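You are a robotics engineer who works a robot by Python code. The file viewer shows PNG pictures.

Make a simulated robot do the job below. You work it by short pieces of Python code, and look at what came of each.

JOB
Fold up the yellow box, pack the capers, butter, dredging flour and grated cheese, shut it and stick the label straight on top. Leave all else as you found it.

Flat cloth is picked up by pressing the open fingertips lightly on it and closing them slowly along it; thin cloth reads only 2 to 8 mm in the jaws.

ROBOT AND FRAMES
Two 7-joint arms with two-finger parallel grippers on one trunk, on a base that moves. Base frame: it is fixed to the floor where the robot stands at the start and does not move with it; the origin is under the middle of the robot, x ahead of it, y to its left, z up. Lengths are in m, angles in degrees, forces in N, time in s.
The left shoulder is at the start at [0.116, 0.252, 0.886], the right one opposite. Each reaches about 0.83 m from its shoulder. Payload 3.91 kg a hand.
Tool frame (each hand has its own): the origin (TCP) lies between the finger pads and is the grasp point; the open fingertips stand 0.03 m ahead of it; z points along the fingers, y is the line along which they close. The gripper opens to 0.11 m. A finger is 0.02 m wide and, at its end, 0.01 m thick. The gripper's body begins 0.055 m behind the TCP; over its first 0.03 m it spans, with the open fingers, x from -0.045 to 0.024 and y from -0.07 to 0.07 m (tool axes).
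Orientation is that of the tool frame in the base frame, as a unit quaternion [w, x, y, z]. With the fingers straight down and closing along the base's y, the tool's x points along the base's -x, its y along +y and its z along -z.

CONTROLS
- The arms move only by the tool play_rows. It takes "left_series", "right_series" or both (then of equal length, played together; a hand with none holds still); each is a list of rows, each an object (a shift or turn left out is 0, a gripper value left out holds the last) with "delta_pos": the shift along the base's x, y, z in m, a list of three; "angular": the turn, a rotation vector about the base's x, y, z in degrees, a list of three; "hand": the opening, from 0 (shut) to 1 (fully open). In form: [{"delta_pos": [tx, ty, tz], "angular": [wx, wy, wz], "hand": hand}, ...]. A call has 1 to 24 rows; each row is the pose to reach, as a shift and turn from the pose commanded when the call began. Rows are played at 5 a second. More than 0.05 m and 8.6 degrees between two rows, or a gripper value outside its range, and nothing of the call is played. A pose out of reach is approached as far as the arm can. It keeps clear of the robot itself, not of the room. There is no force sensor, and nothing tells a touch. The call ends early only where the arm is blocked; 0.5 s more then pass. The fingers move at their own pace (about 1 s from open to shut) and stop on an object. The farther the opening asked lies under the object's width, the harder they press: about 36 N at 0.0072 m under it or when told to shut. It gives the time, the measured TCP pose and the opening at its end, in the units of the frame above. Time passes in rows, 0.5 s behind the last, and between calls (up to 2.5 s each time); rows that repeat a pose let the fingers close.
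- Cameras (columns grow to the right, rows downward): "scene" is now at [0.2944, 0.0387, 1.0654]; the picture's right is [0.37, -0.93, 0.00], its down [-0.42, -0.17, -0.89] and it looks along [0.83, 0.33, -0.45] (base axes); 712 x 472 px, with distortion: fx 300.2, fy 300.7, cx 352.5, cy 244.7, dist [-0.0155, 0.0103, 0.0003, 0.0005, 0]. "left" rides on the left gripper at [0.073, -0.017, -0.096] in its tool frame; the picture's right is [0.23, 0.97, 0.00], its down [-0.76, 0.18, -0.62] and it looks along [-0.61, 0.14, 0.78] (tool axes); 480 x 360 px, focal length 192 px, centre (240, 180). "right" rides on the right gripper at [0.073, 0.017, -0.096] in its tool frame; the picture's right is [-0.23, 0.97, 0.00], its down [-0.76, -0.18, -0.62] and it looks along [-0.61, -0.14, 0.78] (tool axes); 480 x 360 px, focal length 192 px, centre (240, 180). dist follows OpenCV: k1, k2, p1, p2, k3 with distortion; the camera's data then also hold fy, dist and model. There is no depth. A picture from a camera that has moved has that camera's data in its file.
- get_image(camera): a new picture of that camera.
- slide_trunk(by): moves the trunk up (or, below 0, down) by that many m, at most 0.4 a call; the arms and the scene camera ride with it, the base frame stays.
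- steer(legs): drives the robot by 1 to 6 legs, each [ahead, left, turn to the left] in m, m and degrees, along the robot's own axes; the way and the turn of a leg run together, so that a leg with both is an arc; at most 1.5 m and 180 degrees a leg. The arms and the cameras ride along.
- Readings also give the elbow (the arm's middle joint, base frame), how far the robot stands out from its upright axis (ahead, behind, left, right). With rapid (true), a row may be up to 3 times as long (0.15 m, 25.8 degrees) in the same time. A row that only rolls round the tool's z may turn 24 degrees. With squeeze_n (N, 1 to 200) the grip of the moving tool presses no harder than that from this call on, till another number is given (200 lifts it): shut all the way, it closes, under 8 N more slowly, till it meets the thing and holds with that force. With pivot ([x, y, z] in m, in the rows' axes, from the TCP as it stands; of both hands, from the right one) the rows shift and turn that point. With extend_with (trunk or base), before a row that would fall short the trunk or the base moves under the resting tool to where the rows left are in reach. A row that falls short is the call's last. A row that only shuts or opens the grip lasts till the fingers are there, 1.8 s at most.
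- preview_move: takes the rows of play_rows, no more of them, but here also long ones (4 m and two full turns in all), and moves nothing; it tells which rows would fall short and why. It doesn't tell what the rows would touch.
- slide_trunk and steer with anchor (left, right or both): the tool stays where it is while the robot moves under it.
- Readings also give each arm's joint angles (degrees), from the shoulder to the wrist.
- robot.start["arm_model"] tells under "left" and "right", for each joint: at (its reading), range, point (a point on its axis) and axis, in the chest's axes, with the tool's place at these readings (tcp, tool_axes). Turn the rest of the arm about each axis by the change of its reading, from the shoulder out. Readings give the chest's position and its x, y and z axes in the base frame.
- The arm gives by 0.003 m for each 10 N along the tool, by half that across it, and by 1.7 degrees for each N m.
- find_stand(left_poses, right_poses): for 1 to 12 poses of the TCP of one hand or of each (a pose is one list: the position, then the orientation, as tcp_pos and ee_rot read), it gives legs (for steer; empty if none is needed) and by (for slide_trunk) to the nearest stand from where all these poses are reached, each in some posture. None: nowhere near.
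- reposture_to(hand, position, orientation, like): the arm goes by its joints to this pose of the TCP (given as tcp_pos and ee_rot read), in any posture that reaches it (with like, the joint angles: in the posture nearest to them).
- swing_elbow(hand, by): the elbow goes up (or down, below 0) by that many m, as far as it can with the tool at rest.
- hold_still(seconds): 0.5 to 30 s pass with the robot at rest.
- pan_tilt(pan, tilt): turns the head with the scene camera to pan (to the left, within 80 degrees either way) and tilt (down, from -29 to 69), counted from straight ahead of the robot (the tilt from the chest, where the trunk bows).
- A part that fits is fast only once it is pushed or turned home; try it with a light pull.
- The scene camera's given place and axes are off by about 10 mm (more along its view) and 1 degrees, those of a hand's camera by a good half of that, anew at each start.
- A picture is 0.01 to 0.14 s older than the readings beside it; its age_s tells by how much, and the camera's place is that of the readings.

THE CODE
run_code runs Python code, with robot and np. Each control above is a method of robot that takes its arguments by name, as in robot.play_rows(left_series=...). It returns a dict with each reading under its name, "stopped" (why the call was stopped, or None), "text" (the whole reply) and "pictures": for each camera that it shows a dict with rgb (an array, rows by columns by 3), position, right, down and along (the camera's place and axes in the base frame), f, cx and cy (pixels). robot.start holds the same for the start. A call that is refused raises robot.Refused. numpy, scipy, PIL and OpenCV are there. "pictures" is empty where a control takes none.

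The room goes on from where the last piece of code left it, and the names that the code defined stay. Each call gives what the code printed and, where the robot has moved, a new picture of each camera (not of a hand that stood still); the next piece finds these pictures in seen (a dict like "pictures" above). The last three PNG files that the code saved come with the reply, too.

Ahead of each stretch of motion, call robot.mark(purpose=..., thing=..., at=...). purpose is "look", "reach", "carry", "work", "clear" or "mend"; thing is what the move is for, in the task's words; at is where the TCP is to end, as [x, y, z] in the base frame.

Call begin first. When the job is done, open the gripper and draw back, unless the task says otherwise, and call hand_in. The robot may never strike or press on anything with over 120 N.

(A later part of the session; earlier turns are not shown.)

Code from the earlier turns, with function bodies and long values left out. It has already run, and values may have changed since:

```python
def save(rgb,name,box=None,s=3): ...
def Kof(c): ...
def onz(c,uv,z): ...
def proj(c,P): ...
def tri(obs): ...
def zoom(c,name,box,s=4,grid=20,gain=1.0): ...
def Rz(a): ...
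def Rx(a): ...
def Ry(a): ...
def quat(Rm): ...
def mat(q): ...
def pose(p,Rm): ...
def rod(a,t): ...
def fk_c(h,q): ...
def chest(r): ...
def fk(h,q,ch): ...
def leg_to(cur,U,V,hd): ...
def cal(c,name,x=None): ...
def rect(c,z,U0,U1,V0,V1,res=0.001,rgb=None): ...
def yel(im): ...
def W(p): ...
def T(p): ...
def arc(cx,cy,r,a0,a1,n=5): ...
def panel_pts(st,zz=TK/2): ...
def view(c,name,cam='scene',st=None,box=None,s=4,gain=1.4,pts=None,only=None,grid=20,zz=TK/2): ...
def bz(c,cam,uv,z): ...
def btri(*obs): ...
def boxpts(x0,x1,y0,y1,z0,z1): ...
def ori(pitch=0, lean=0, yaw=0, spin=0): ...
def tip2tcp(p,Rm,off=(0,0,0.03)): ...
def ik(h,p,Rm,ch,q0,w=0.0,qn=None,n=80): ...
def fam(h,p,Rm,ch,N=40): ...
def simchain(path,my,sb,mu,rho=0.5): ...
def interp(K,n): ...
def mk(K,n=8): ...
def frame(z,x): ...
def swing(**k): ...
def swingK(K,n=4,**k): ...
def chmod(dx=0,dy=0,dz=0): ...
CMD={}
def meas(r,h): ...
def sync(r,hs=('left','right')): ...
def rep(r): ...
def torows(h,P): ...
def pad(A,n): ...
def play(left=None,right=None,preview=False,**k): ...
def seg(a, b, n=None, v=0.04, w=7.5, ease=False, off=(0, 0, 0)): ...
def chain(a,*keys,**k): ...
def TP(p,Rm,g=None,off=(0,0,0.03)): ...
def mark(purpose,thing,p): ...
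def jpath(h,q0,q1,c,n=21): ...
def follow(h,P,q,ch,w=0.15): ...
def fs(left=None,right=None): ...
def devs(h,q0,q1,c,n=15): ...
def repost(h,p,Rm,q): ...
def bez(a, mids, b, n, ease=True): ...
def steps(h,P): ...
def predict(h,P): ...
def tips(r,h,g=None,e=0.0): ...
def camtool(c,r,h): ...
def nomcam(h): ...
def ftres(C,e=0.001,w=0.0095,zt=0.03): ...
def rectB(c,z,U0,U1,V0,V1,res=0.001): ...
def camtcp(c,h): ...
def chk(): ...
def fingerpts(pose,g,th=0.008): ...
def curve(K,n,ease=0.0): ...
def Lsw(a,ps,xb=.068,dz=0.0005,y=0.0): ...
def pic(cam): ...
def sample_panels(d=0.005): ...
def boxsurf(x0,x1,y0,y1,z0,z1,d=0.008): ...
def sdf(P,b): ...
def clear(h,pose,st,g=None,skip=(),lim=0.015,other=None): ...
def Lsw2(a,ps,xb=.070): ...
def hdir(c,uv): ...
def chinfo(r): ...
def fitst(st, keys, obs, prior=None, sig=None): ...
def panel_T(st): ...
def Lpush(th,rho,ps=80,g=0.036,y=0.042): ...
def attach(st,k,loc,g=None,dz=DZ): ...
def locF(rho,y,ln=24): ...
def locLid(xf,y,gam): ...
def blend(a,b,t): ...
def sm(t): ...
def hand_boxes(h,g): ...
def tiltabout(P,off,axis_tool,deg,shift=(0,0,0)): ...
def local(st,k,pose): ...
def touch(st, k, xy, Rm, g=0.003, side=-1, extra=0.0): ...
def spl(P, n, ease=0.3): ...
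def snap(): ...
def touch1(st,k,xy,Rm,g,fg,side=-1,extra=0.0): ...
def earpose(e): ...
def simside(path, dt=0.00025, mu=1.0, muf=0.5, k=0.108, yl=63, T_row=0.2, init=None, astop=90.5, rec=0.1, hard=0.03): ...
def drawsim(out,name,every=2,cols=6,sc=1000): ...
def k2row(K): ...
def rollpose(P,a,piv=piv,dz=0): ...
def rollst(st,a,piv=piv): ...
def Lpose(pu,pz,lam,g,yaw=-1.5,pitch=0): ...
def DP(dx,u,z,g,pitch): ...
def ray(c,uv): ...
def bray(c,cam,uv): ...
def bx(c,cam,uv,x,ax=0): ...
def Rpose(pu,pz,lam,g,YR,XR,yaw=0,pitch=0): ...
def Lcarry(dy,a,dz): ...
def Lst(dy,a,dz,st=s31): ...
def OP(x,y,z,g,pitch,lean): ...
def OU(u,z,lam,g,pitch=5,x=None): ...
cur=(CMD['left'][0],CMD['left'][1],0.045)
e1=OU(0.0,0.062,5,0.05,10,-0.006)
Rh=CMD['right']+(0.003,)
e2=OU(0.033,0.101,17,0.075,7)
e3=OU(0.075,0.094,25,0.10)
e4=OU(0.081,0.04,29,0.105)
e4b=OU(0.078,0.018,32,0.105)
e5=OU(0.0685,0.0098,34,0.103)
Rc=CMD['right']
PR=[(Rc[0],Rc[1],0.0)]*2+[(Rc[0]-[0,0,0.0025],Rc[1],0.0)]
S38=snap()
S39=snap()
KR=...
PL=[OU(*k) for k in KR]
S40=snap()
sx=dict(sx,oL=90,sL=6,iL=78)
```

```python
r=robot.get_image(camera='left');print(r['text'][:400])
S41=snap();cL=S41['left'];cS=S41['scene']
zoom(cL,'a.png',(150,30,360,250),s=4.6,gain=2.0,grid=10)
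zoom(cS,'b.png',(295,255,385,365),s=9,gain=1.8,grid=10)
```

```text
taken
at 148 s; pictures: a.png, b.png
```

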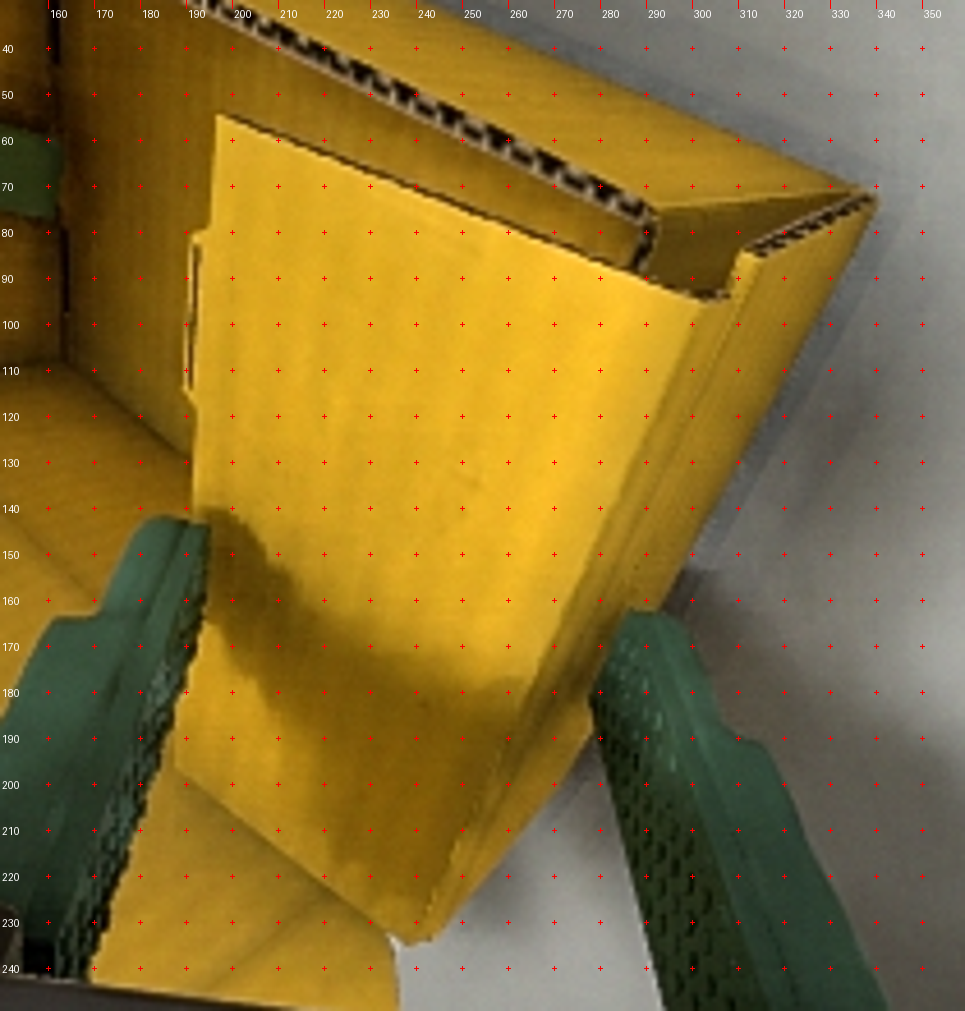

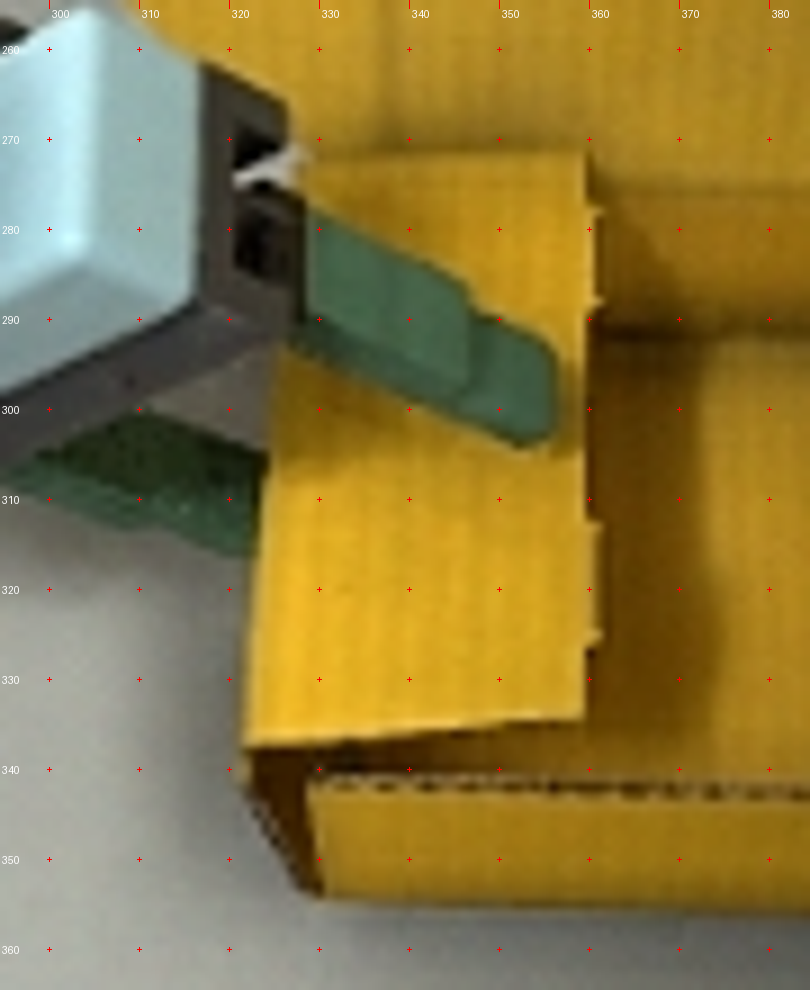

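```python
for n,a,b in [('F top',(291,77),(329,341)),('outer top',(312,84.5),(321.7,341)),('outer bottom',(339.5,72.5),(328,354)),('inner corner',(196.5,54),(359.3,334.3)),('crease',(303,95),(322.5,337.3))]:
    print(n,*btri((cL,'left',a),(cS,'scene',b)))
print(bz(cL,'left',(339.8,73),0.001).round(4),bz(cL,'left',(292.5,161),0.001).round(4),bx(cL,'left',(291,77),-0.0715).round(4),bx(cL,'left',(314,85.5),-0.0725).round(4))
```

```text
F top [-0.0703  0.1445  0.0632] [0.0005 0.0005]
outer top [-0.0711  0.1569  0.0638] [0.0002 0.0002]
outer bottom [-0.0718  0.1493  0.0032] [0.0004 0.0004]
inner corner [-0.0655  0.094   0.084 ] [0.0009 0.0009]
crease [-0.0658  0.1558  0.0664] [0.0001 0.0001]
[-0.0709  0.1488  0.001 ] [0.0109 0.1488 0.001 ] [-0.0715  0.1479  0.0703] [-0.0725  0.1604  0.0706]
at 148 s; pictures: none, as the robot has not moved
```

```python
YC=0.148;XC=-0.004
KR=[(0.003,0.052,38,0.061),(0.002,0.048,31,0.058),(0.002,0.044,24.5,0.054),(0.002,0.039,18.5,0.050),(0.002,0.034,13.5,0.044),(0.002,0.030,9,0.036)]
PL=[OU(*k) for k in KR]
for p in PL: print((p[0]+p[1]@[0,-p[2]/2,.03]-[0,YC,0]).round(4))
print(steps('left',PL));predict('left',PL)
mark('work','yellow box: left inner wall',PL[-1][0])
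r=play(left=PL,squeeze_n=200)
S42=snap()
sx=dict(sx,y=0.033,oL=90,sL=40,iL=103)
view(S42['scene'],'a.png','scene',sx,box=(270,200,550,380),s=4.2,gain=1.6)
view(S42['left'],'b.png','left',sx,s=2.4,gain=1.8)
```

```text
[-0.004  -0.0451  0.0896]
[-0.004  -0.0477  0.0779]
[-0.004  -0.0471  0.0664]
[-0.004  -0.0454  0.0549]
[-0.004  -0.0408  0.0443]
[-0.004  -0.0336  0.0356]
(np.float64(0.008), np.float64(7.0))
left err 0.0 margin [91. 45. 66. 37. 94. 33. 97.] step 5.0 end [ 79.  22. -81. 100.  60. -82.  75.] elbow end [-0.13  0.46  0.25] y range 0.46 0.52
t 149.8 stopped None
  left tcp [-0.0064  0.1383  0.0607] tip [-0.0036  0.1342  0.0311] err mm [ 0.2  1.4 -1.6] deg [ 1.1 -0.4  0.2] gap 0.0351 
     q [74.5, 20.5, -75.1, 100.4, 55.9, -87.5, 72.3] elbow [-0.14  0.45  0.23]
  right tcp [-0.0056 -0.0772  0.0396] tip [ 0.0017 -0.0772  0.0105] err mm [ 3.1 -0.4  9. ] deg [ 0.1 -0.1 -0.8] gap 0.0026 
     q [95.4, 43.1, -107.2, 115.0, -126.1, 68.9, -95.4] elbow [-0.13 -0.35  0.33]
at 150 s; pictures: scene, left, a.png, b.png
```

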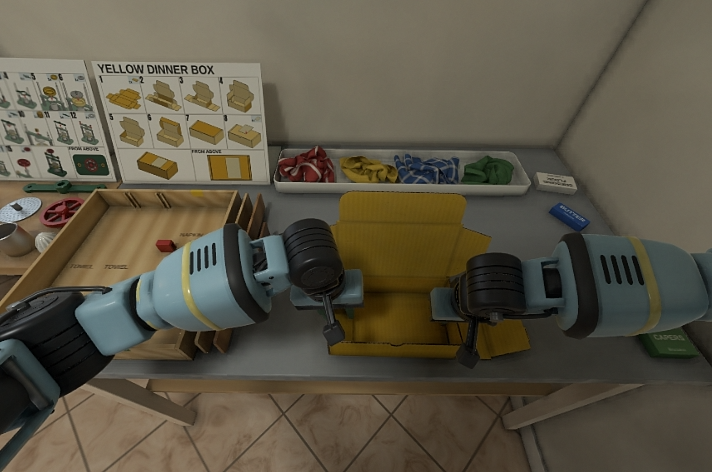

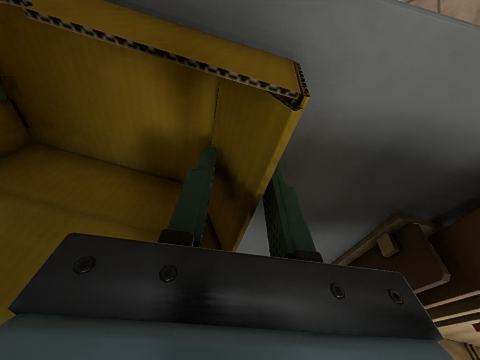

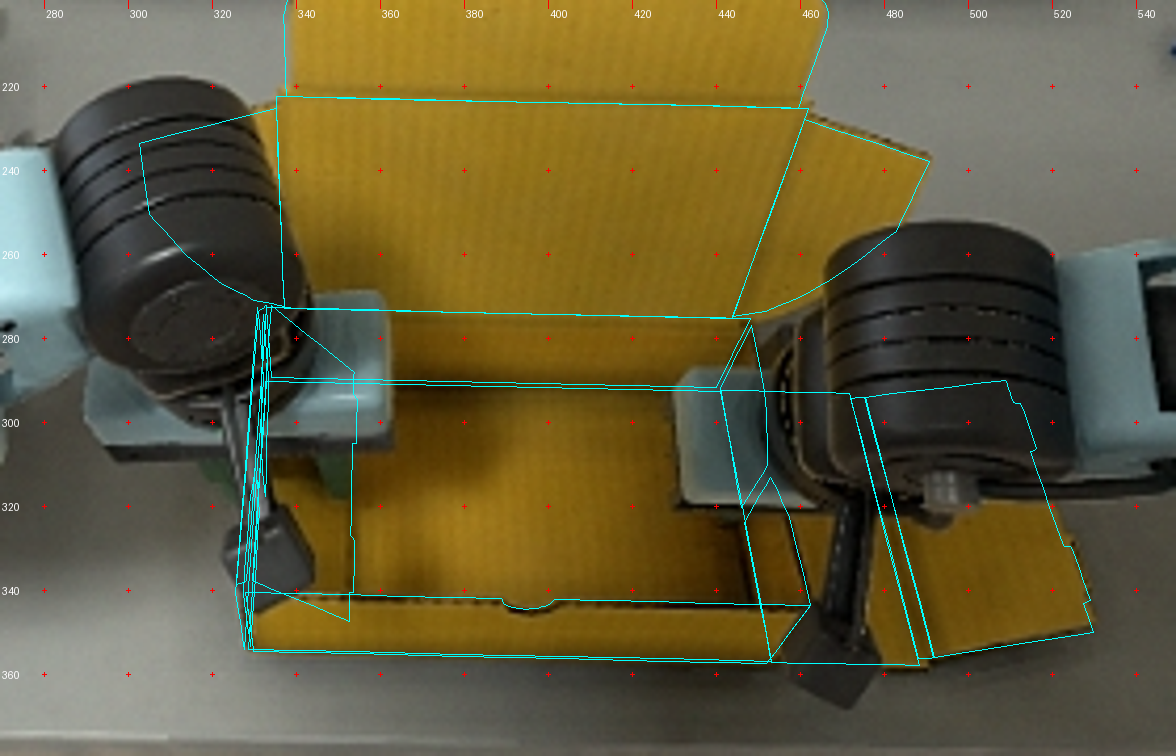

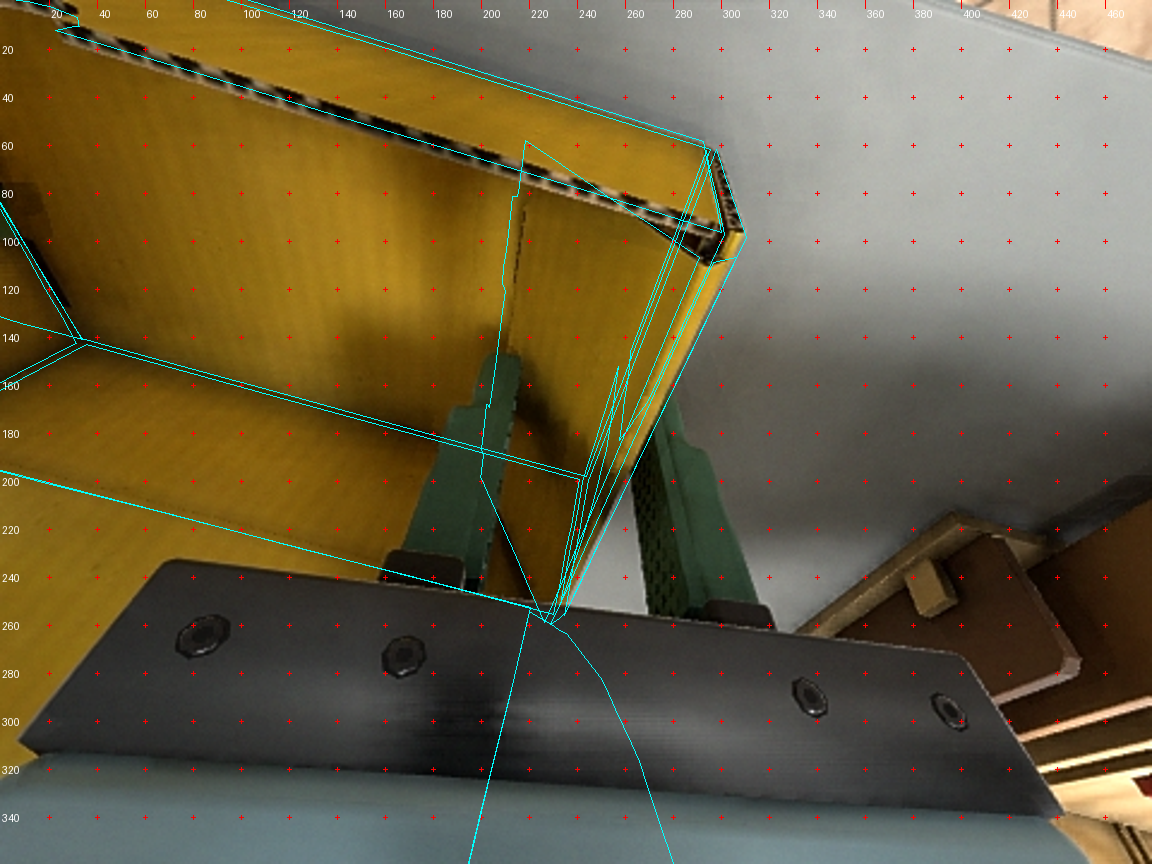

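```python
KR=[(0.0015,0.028,6,0.028),(0.001,0.026,3.5,0.020),(0.001,0.025,1.5,0.014),(0.001,0.025,0.3,0.0095),(0.001,0.024,0,0.009),(0.001,0.021,0,0.009)]
gaps=[0.029,0.021,0.014,0.007,0.005,0.005]
PL=[OU(*k)[:2]+(g,) for k,g in zip(KR,gaps)]
mark('work','yellow box: left inner wall',PL[-1][0])
r=play(left=PL)
S43=snap()
sx=dict(sx,sL=90,iL=90)
view(S43['scene'],'a.png','scene',None,box=(270,200,550,380),s=4.2,gain=1.6)
view(S43['left'],'b.png','left',None,box=(160,20,360,260),s=4.2,gain=2.2)
view(S43['right'],'c.png','right',None,s=2.4,gain=2.0)
```

```text
t 151.6 stopped None
  left tcp [-0.0061  0.1446  0.0538] tip [-0.0033  0.1448  0.0239] err mm [0.5 0.1 2.9] deg [ 0.5 -0.4 -0.1] gap 0.0098 
     q [77.2, 17.7, -79.1, 97.5, 54.8, -93.1, 73.7] elbow [-0.13  0.43  0.24]
  right tcp [-0.0056 -0.0769  0.0397] tip [ 0.0017 -0.077   0.0106] err mm [ 3.1 -0.1  9.1] deg [ 0.1 -0.1 -0.7] gap 0.0026 
     q [95.3, 43.1, -107.2, 114.8, -126.1, 68.7, -95.6] elbow [-0.13 -0.35  0.33]
at 152 s; pictures: scene, left, a.png, b.png, c.png
```

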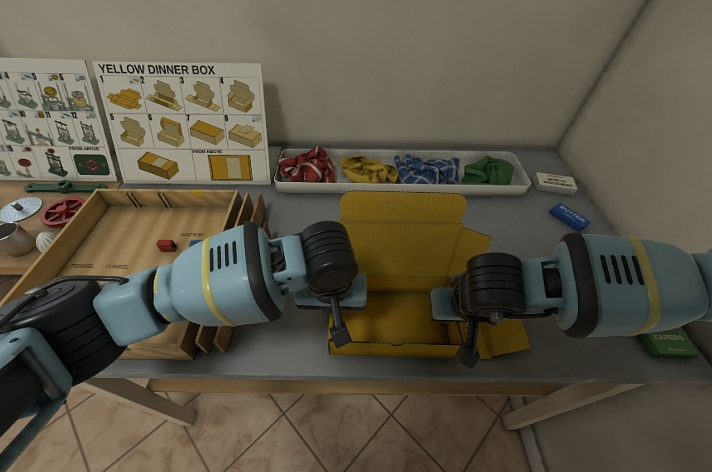

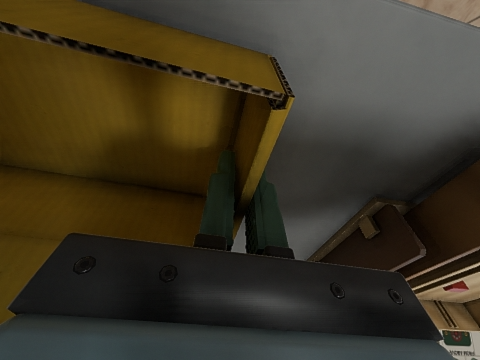

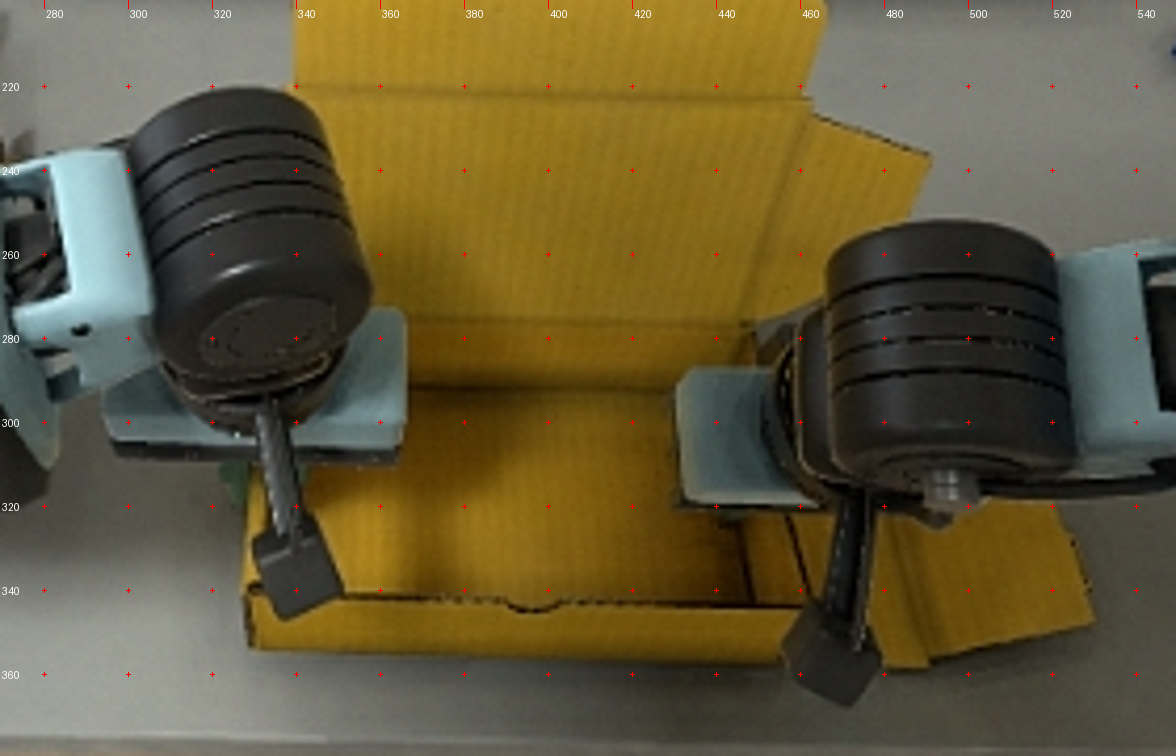

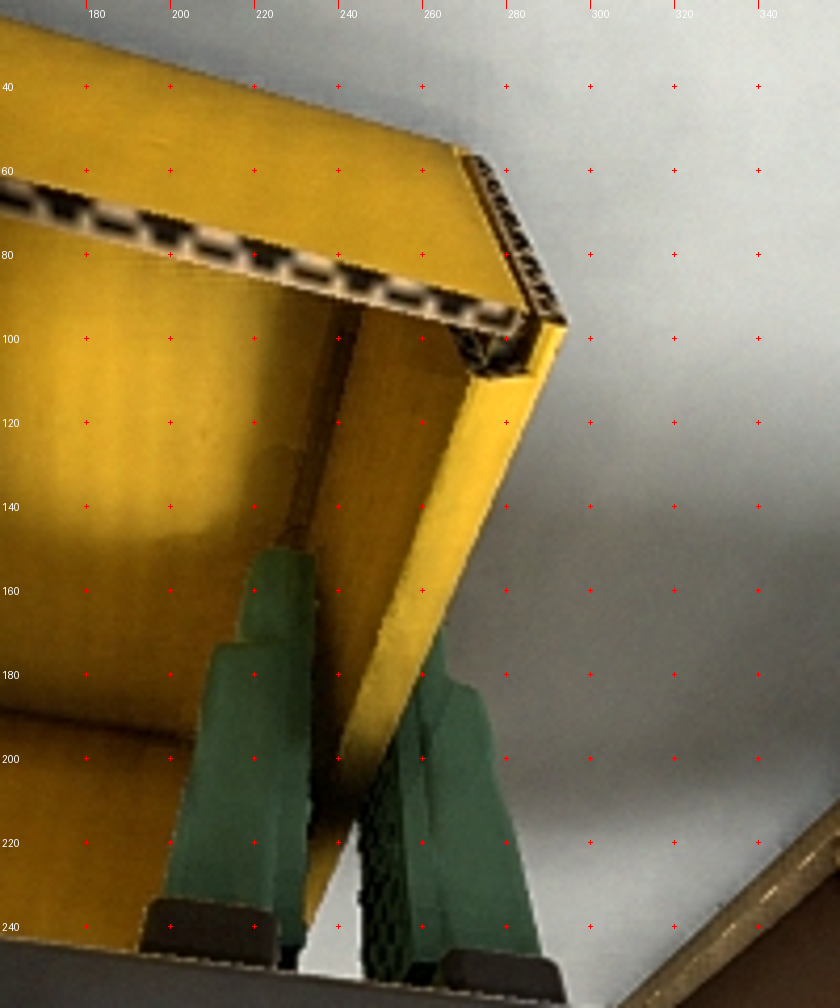

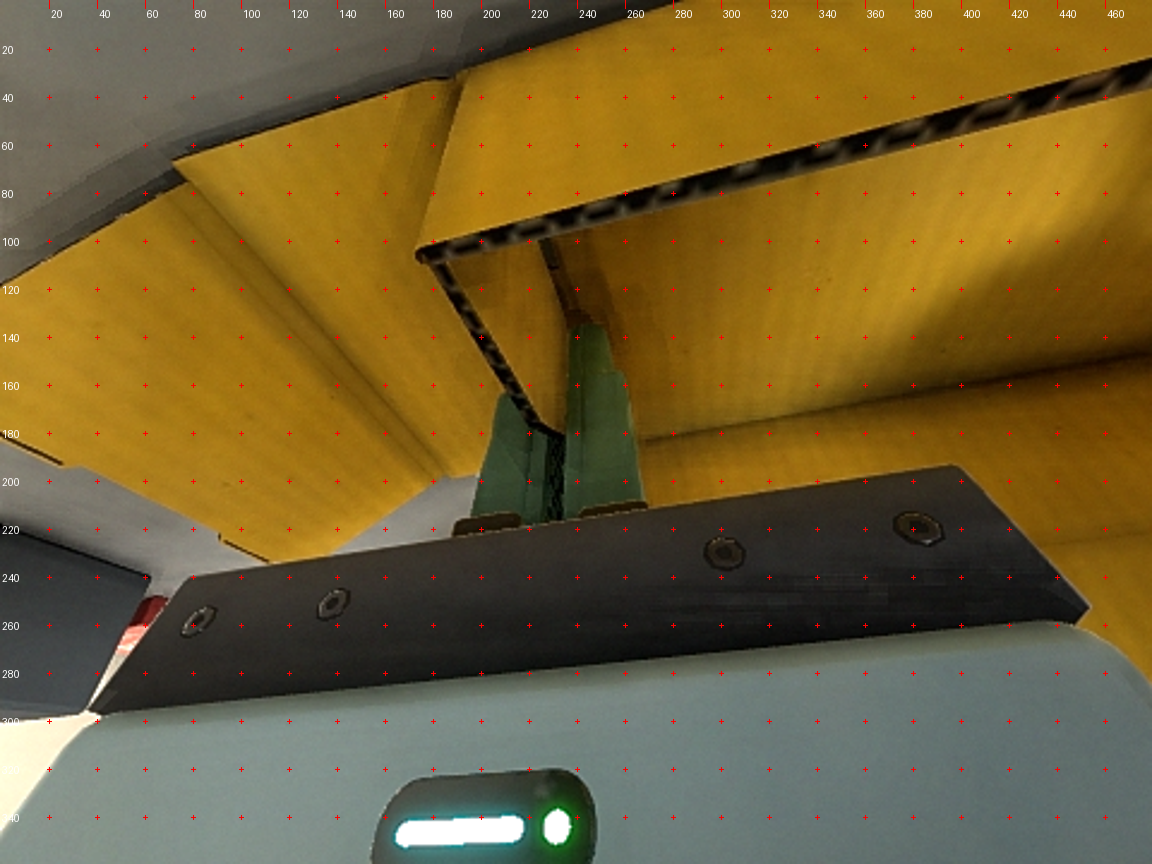

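```python
cL=S43['left'];cS=S43['scene']
zoom(cL,'a.png',(215,80,305,170),s=12,gain=2.8,grid=10)
zoom(cS,'b.png',(315,300,365,360),s=16,gain=2.0,grid=10)
for uv,x in [((294.3,96),-0.0722),((288.5,95.5),-0.0722),((285.5,108),-0.0692),((271,109.3),-0.0692),((284.5,95),-0.0715),((274,56),-0.0722)]: print(uv,bx(cL,'left',uv,x).round(4))
for uv in [(240,93),(245.5,94),(229,140),(232,143)]: print(uv,bz(cL,'left',uv,0.0038).round(4))
```

```text
(294.3, 96) [-0.0722  0.1518  0.061 ]
(288.5, 95.5) [-0.0722  0.1492  0.0621]
(285.5, 108) [-0.0692  0.1484  0.0669]
(271, 109.3) [-0.0692  0.1423  0.0711]
(284.5, 95) [-0.0715  0.1482  0.0603]
(274, 56) [-0.0722  0.1522 -0.0063]
(240, 93) [-0.0487  0.1354  0.0038]
(245.5, 94) [-0.0489  0.1392  0.0038]
(229, 140) [-0.0112  0.1349  0.0038]
(232, 143) [-0.009   0.1378  0.0038]
at 152 s; pictures: a.png, b.png
```

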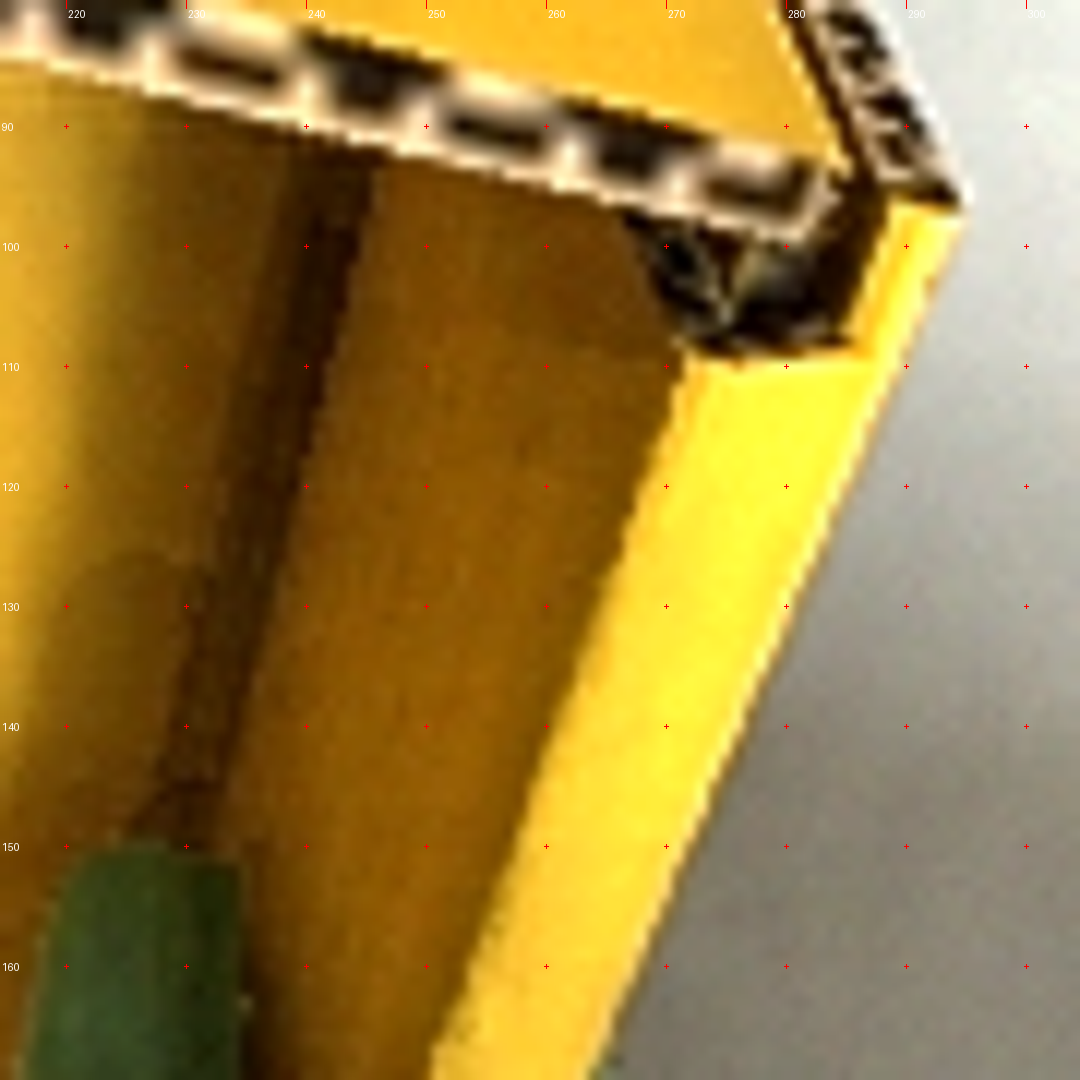

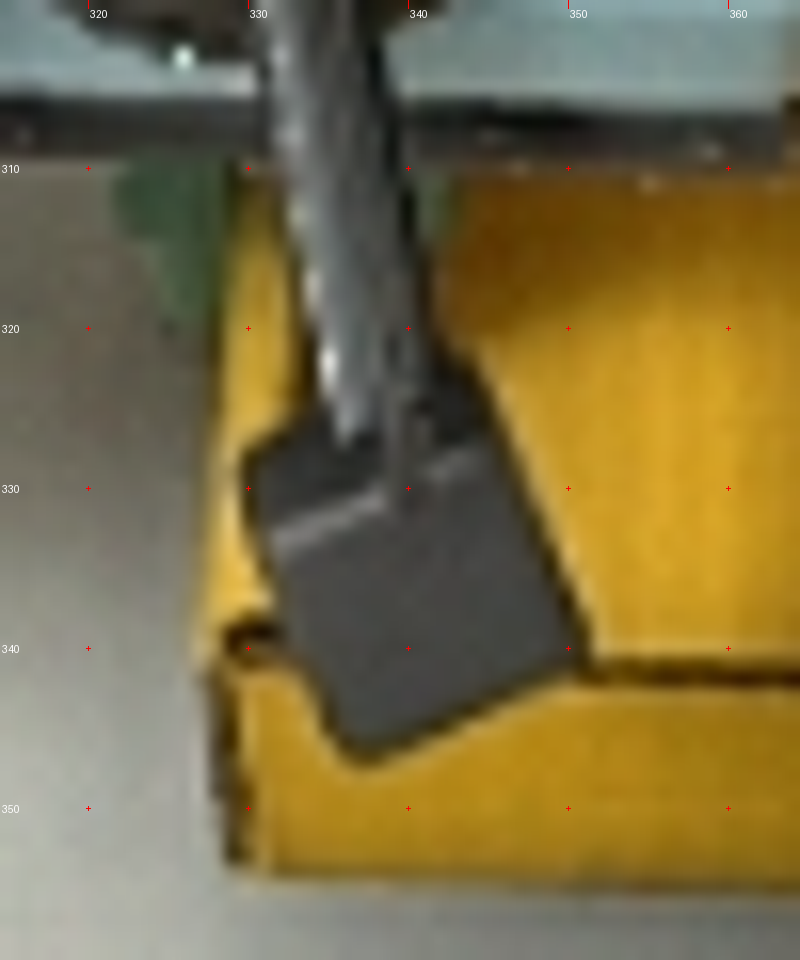

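```python
Lc=CMD['left'];Rc=CMD['right']
PR=[(Rc[0]+[0,0,0.005],Rc[1])]*3
PL=[(Lc[0],Lc[1],0.004),(Lc[0],Lc[1],0.0),(Lc[0]-[0,0,0.002],Lc[1],0.0)]
mark('work','yellow box: left inner wall',PL[-1][0])
r=play(left=PL,right=PR)
S44=snap();cL=S44['left']
zoom(cL,'a.png',(200,60,320,180),s=9,gain=2.8,grid=10)
```

```text
t 152.9 stopped None
  left tcp [-0.0067  0.1452  0.0541] tip [-0.0038  0.1456  0.0242] err mm [-0.   0.7  5.2] deg [ 0.6 -0.4  0.2] gap 0.0085 
     q [77.1, 17.7, -79.1, 97.6, 54.6, -93.2, 73.9] elbow [-0.13  0.43  0.24]
  right tcp [-0.0056 -0.0772  0.0397] tip [ 0.0017 -0.0772  0.0106] err mm [ 3.1 -0.4  4.1] deg [ 0.1 -0.2 -0.7] gap 0.0026 
     q [95.4, 43.1, -107.2, 114.9, -126.1, 68.8, -95.5] elbow [-0.13 -0.35  0.33]
at 153 s; pictures: scene, a.png
```

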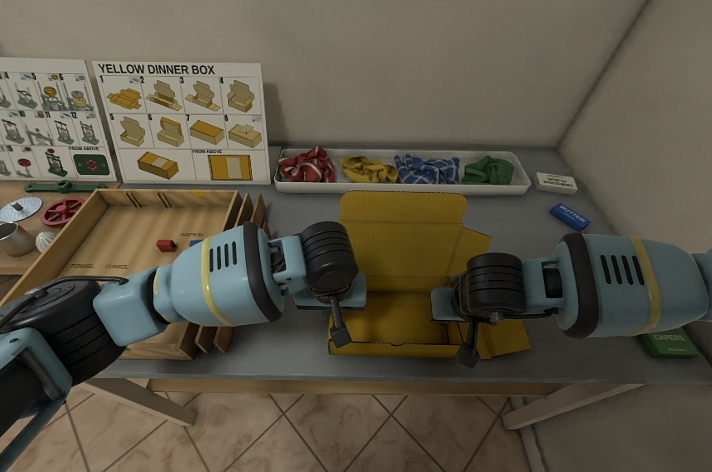

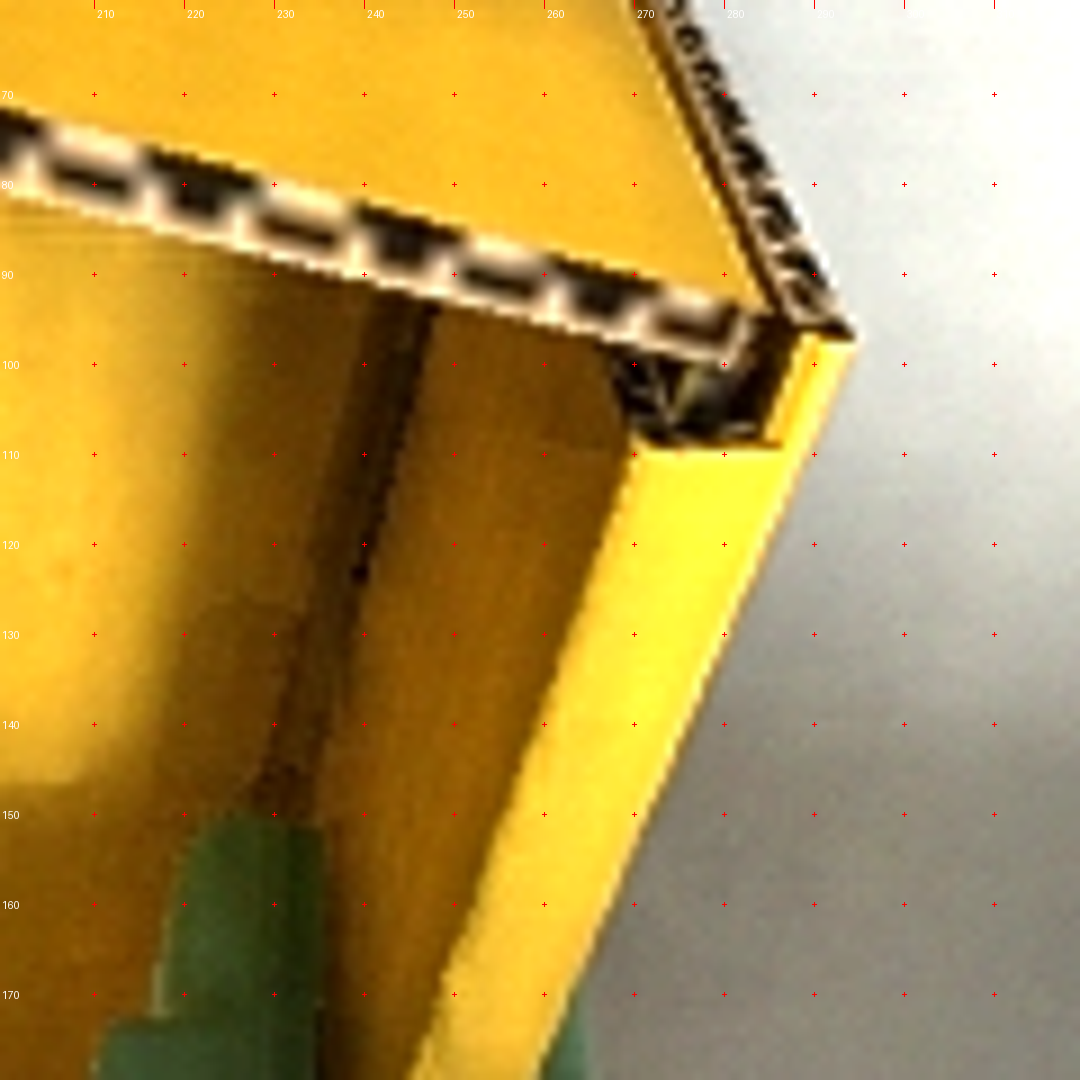

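```python
Lc=CMD['left'];yL=0.1450;xc=-0.004
def WP(x,z,pitch,g,y=yL): return TP([x,y,z],ori(pitch,0,0,0),g)
a0=WP(-0.004,0.025,5,0.012)
a1=WP(xc+0.02,0.0235,35,0.012)
PL=[a0]+seg(a0,a1,5,off=(0,0,.03))
PL[-1]=PL[-1][:2]+(0.0075,)
sx=dict(sx,sL=60,iL=120,y=0.0335)
print(steps('left',PL));predict('left',PL)
for p in PL[::2]+[WP(xc+0.02,0.0235,35,0.009),WP(xc+0.02,0.014,35,0.009)]: print(clear('left',p,sx,lim=0.02,other=Rh))
mark('work','yellow box: left inner wall',PL[-1][0])
r=play(left=PL)
S45=snap();cL=S45['left']
view(cL,'a.png','left',None,s=2.4,gain=2.2)
view(S45['scene'],'b.png','scene',None,box=(270,200,550,380),s=4.2,gain=1.6)
```

```text
(np.float64(0.006), np.float64(6.0))
left err 0.0 margin [ 89.  41.  53.  34. 107.  24.  80.] step 8.0 end [ 79.  21. -94. 110.  23. -87.  92.] elbow end [-0.14  0.45  0.24] y range 0.44 0.45
eFL:f+:2 eBL:f+:4 oL:f+:-0 sL:f+:0 iL:f-tip:1
base:f-tip:19 eFL:f+:2 eBL:f+tip:4 oL:f+:-0 sL:f+:0 iL:f-tip:1
base:f-tip:16 eFL:f+:2 eBL:f+tip:4 oL:f+:-0 sL:f+:0 iL:f-tip:1 table:f-tip:19
base:f-tip:15 eFL:f+:1 eBL:f+tip:2 oL:f+:-2 sL:f+:-1 iL:f-tip:-1 table:f-tip:18
base:f-tip:6 F:rail:16 eFL:f+:1 eBL:f+tip:2 oL:f+car:-2 sL:rail:-3 iL:rail:-2 table:f-tip:8
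t 154.5 stopped None
  left tcp [-0.0041  0.1457  0.0496] tip [0.013  0.1457 0.0249] err mm [-2.9  0.7  1.5] deg [ 0.2  0.3 -0.2] gap 0.0094 
     q [74.8, 21.4, -90.3, 110.8, 20.9, -88.4, 88.4] elbow [-0.14  0.45  0.22]
  right tcp [-0.005  -0.0763  0.0396] tip [ 0.0023 -0.0763  0.0105] err mm [3.7 0.5 4. ] deg [ 0.1 -0.1 -0.6] gap 0.0026 
     q [95.3, 43.1, -107.2, 114.7, -126.0, 68.7, -95.8] elbow [-0.13 -0.35  0.33]
at 155 s; pictures: scene, left, a.png, b.png
```

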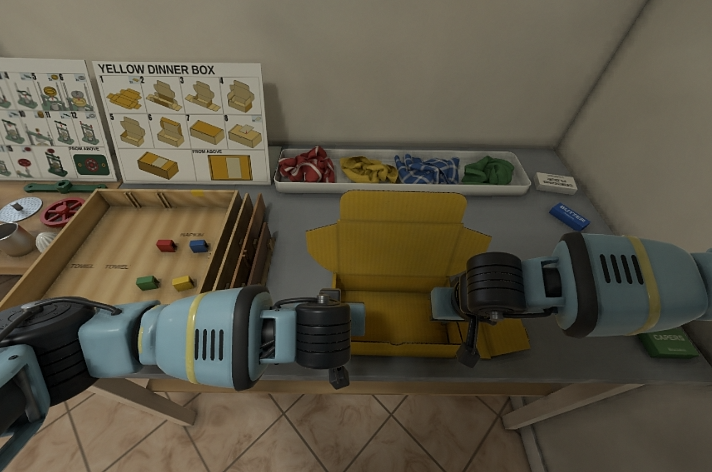

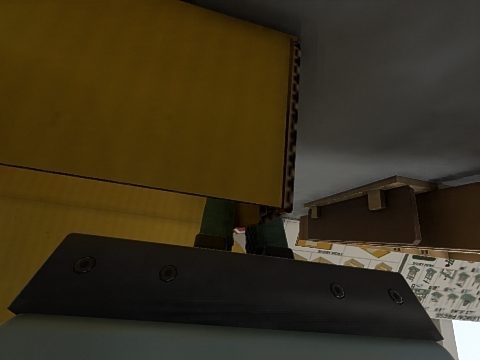

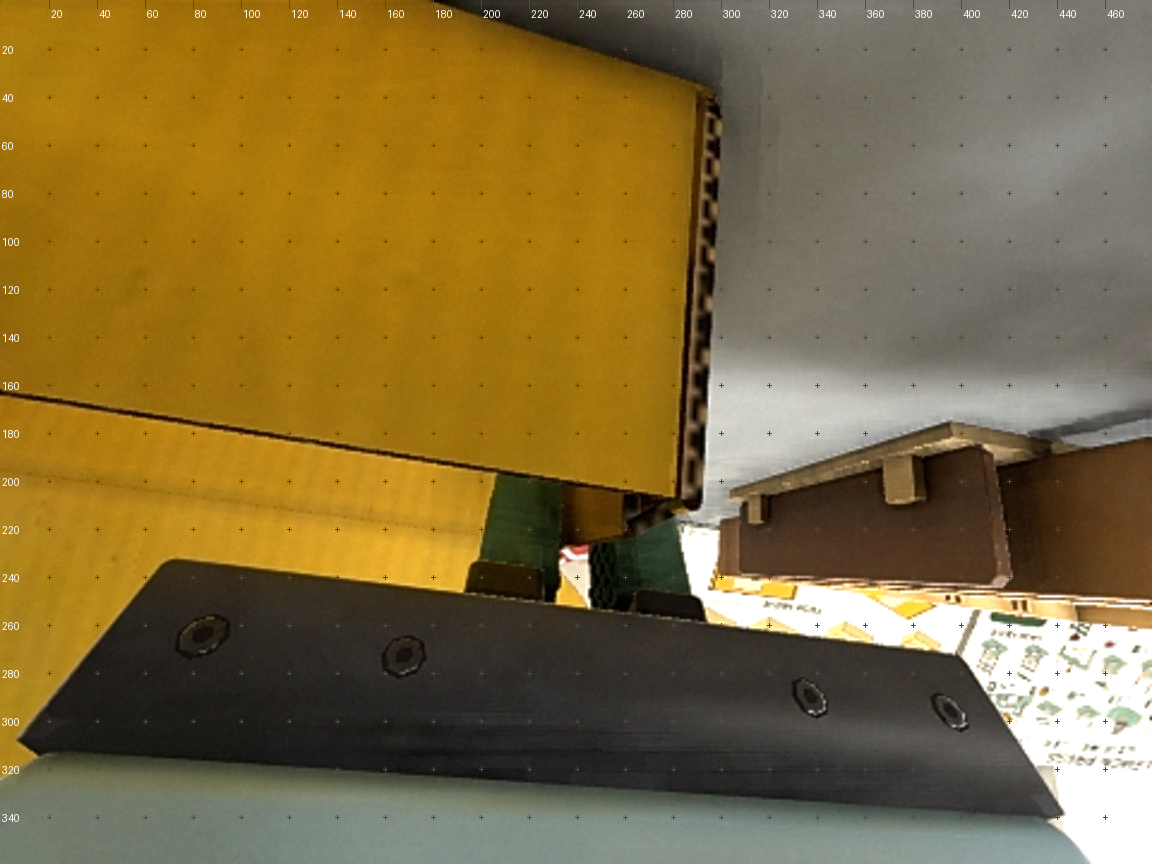

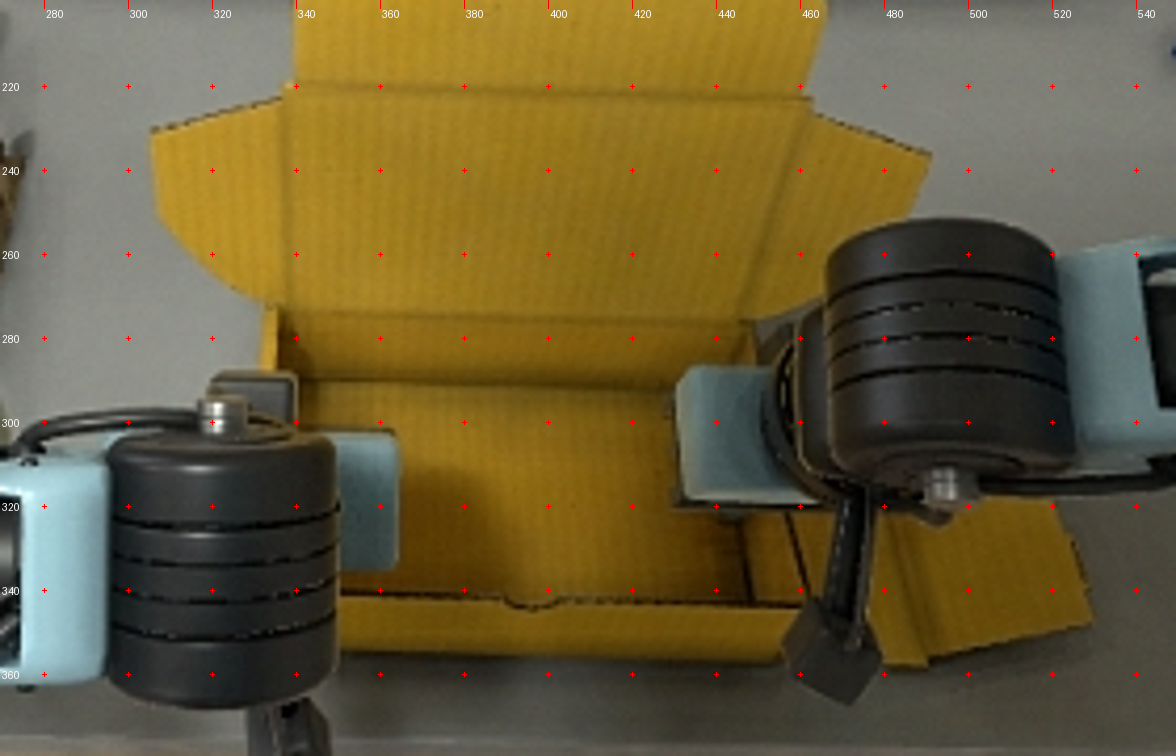

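```python
x1=xc+0.02
PL=[WP(x1,0.0205,35,0.012),WP(x1,0.0168,35,0.012),WP(x1,0.016,35,0.0055),WP(x1,0.012,35,0.0055),WP(x1,0.008,35,0.0055),WP(x1,0.005,35,0.0055)]
mark('work','yellow box: left inner wall top',PL[-1][0])
r=play(left=PL)
S46=snap();cL=S46['left']
zoom(S45['left'],'a.png',(200,170,320,270),s=9,gain=2.8,grid=10)
zoom(cL,'b.png',(200,170,320,270),s=9,gain=2.8,grid=10)
```

```text
t 156.3 stopped None
  left tcp [-0.0017  0.146   0.0409] tip [0.0157 0.1461 0.0165] err mm [-0.5  1.  11.3] deg [ 0.1 -0.6  0.1] gap 0.009 
     q [73.9, 21.2, -90.7, 109.5, 19.2, -87.1, 88.5] elbow [-0.15  0.45  0.22]
  right tcp [-0.0052 -0.0765  0.0396] tip [ 0.0021 -0.0765  0.0105] err mm [3.6 0.3 4. ] deg [ 0.1 -0.1 -0.6] gap 0.0026 
     q [95.3, 43.0, -107.2, 114.5, -125.9, 68.7, -95.9] elbow [-0.13 -0.35  0.33]
at 156 s; pictures: scene, left, a.png, b.png
```

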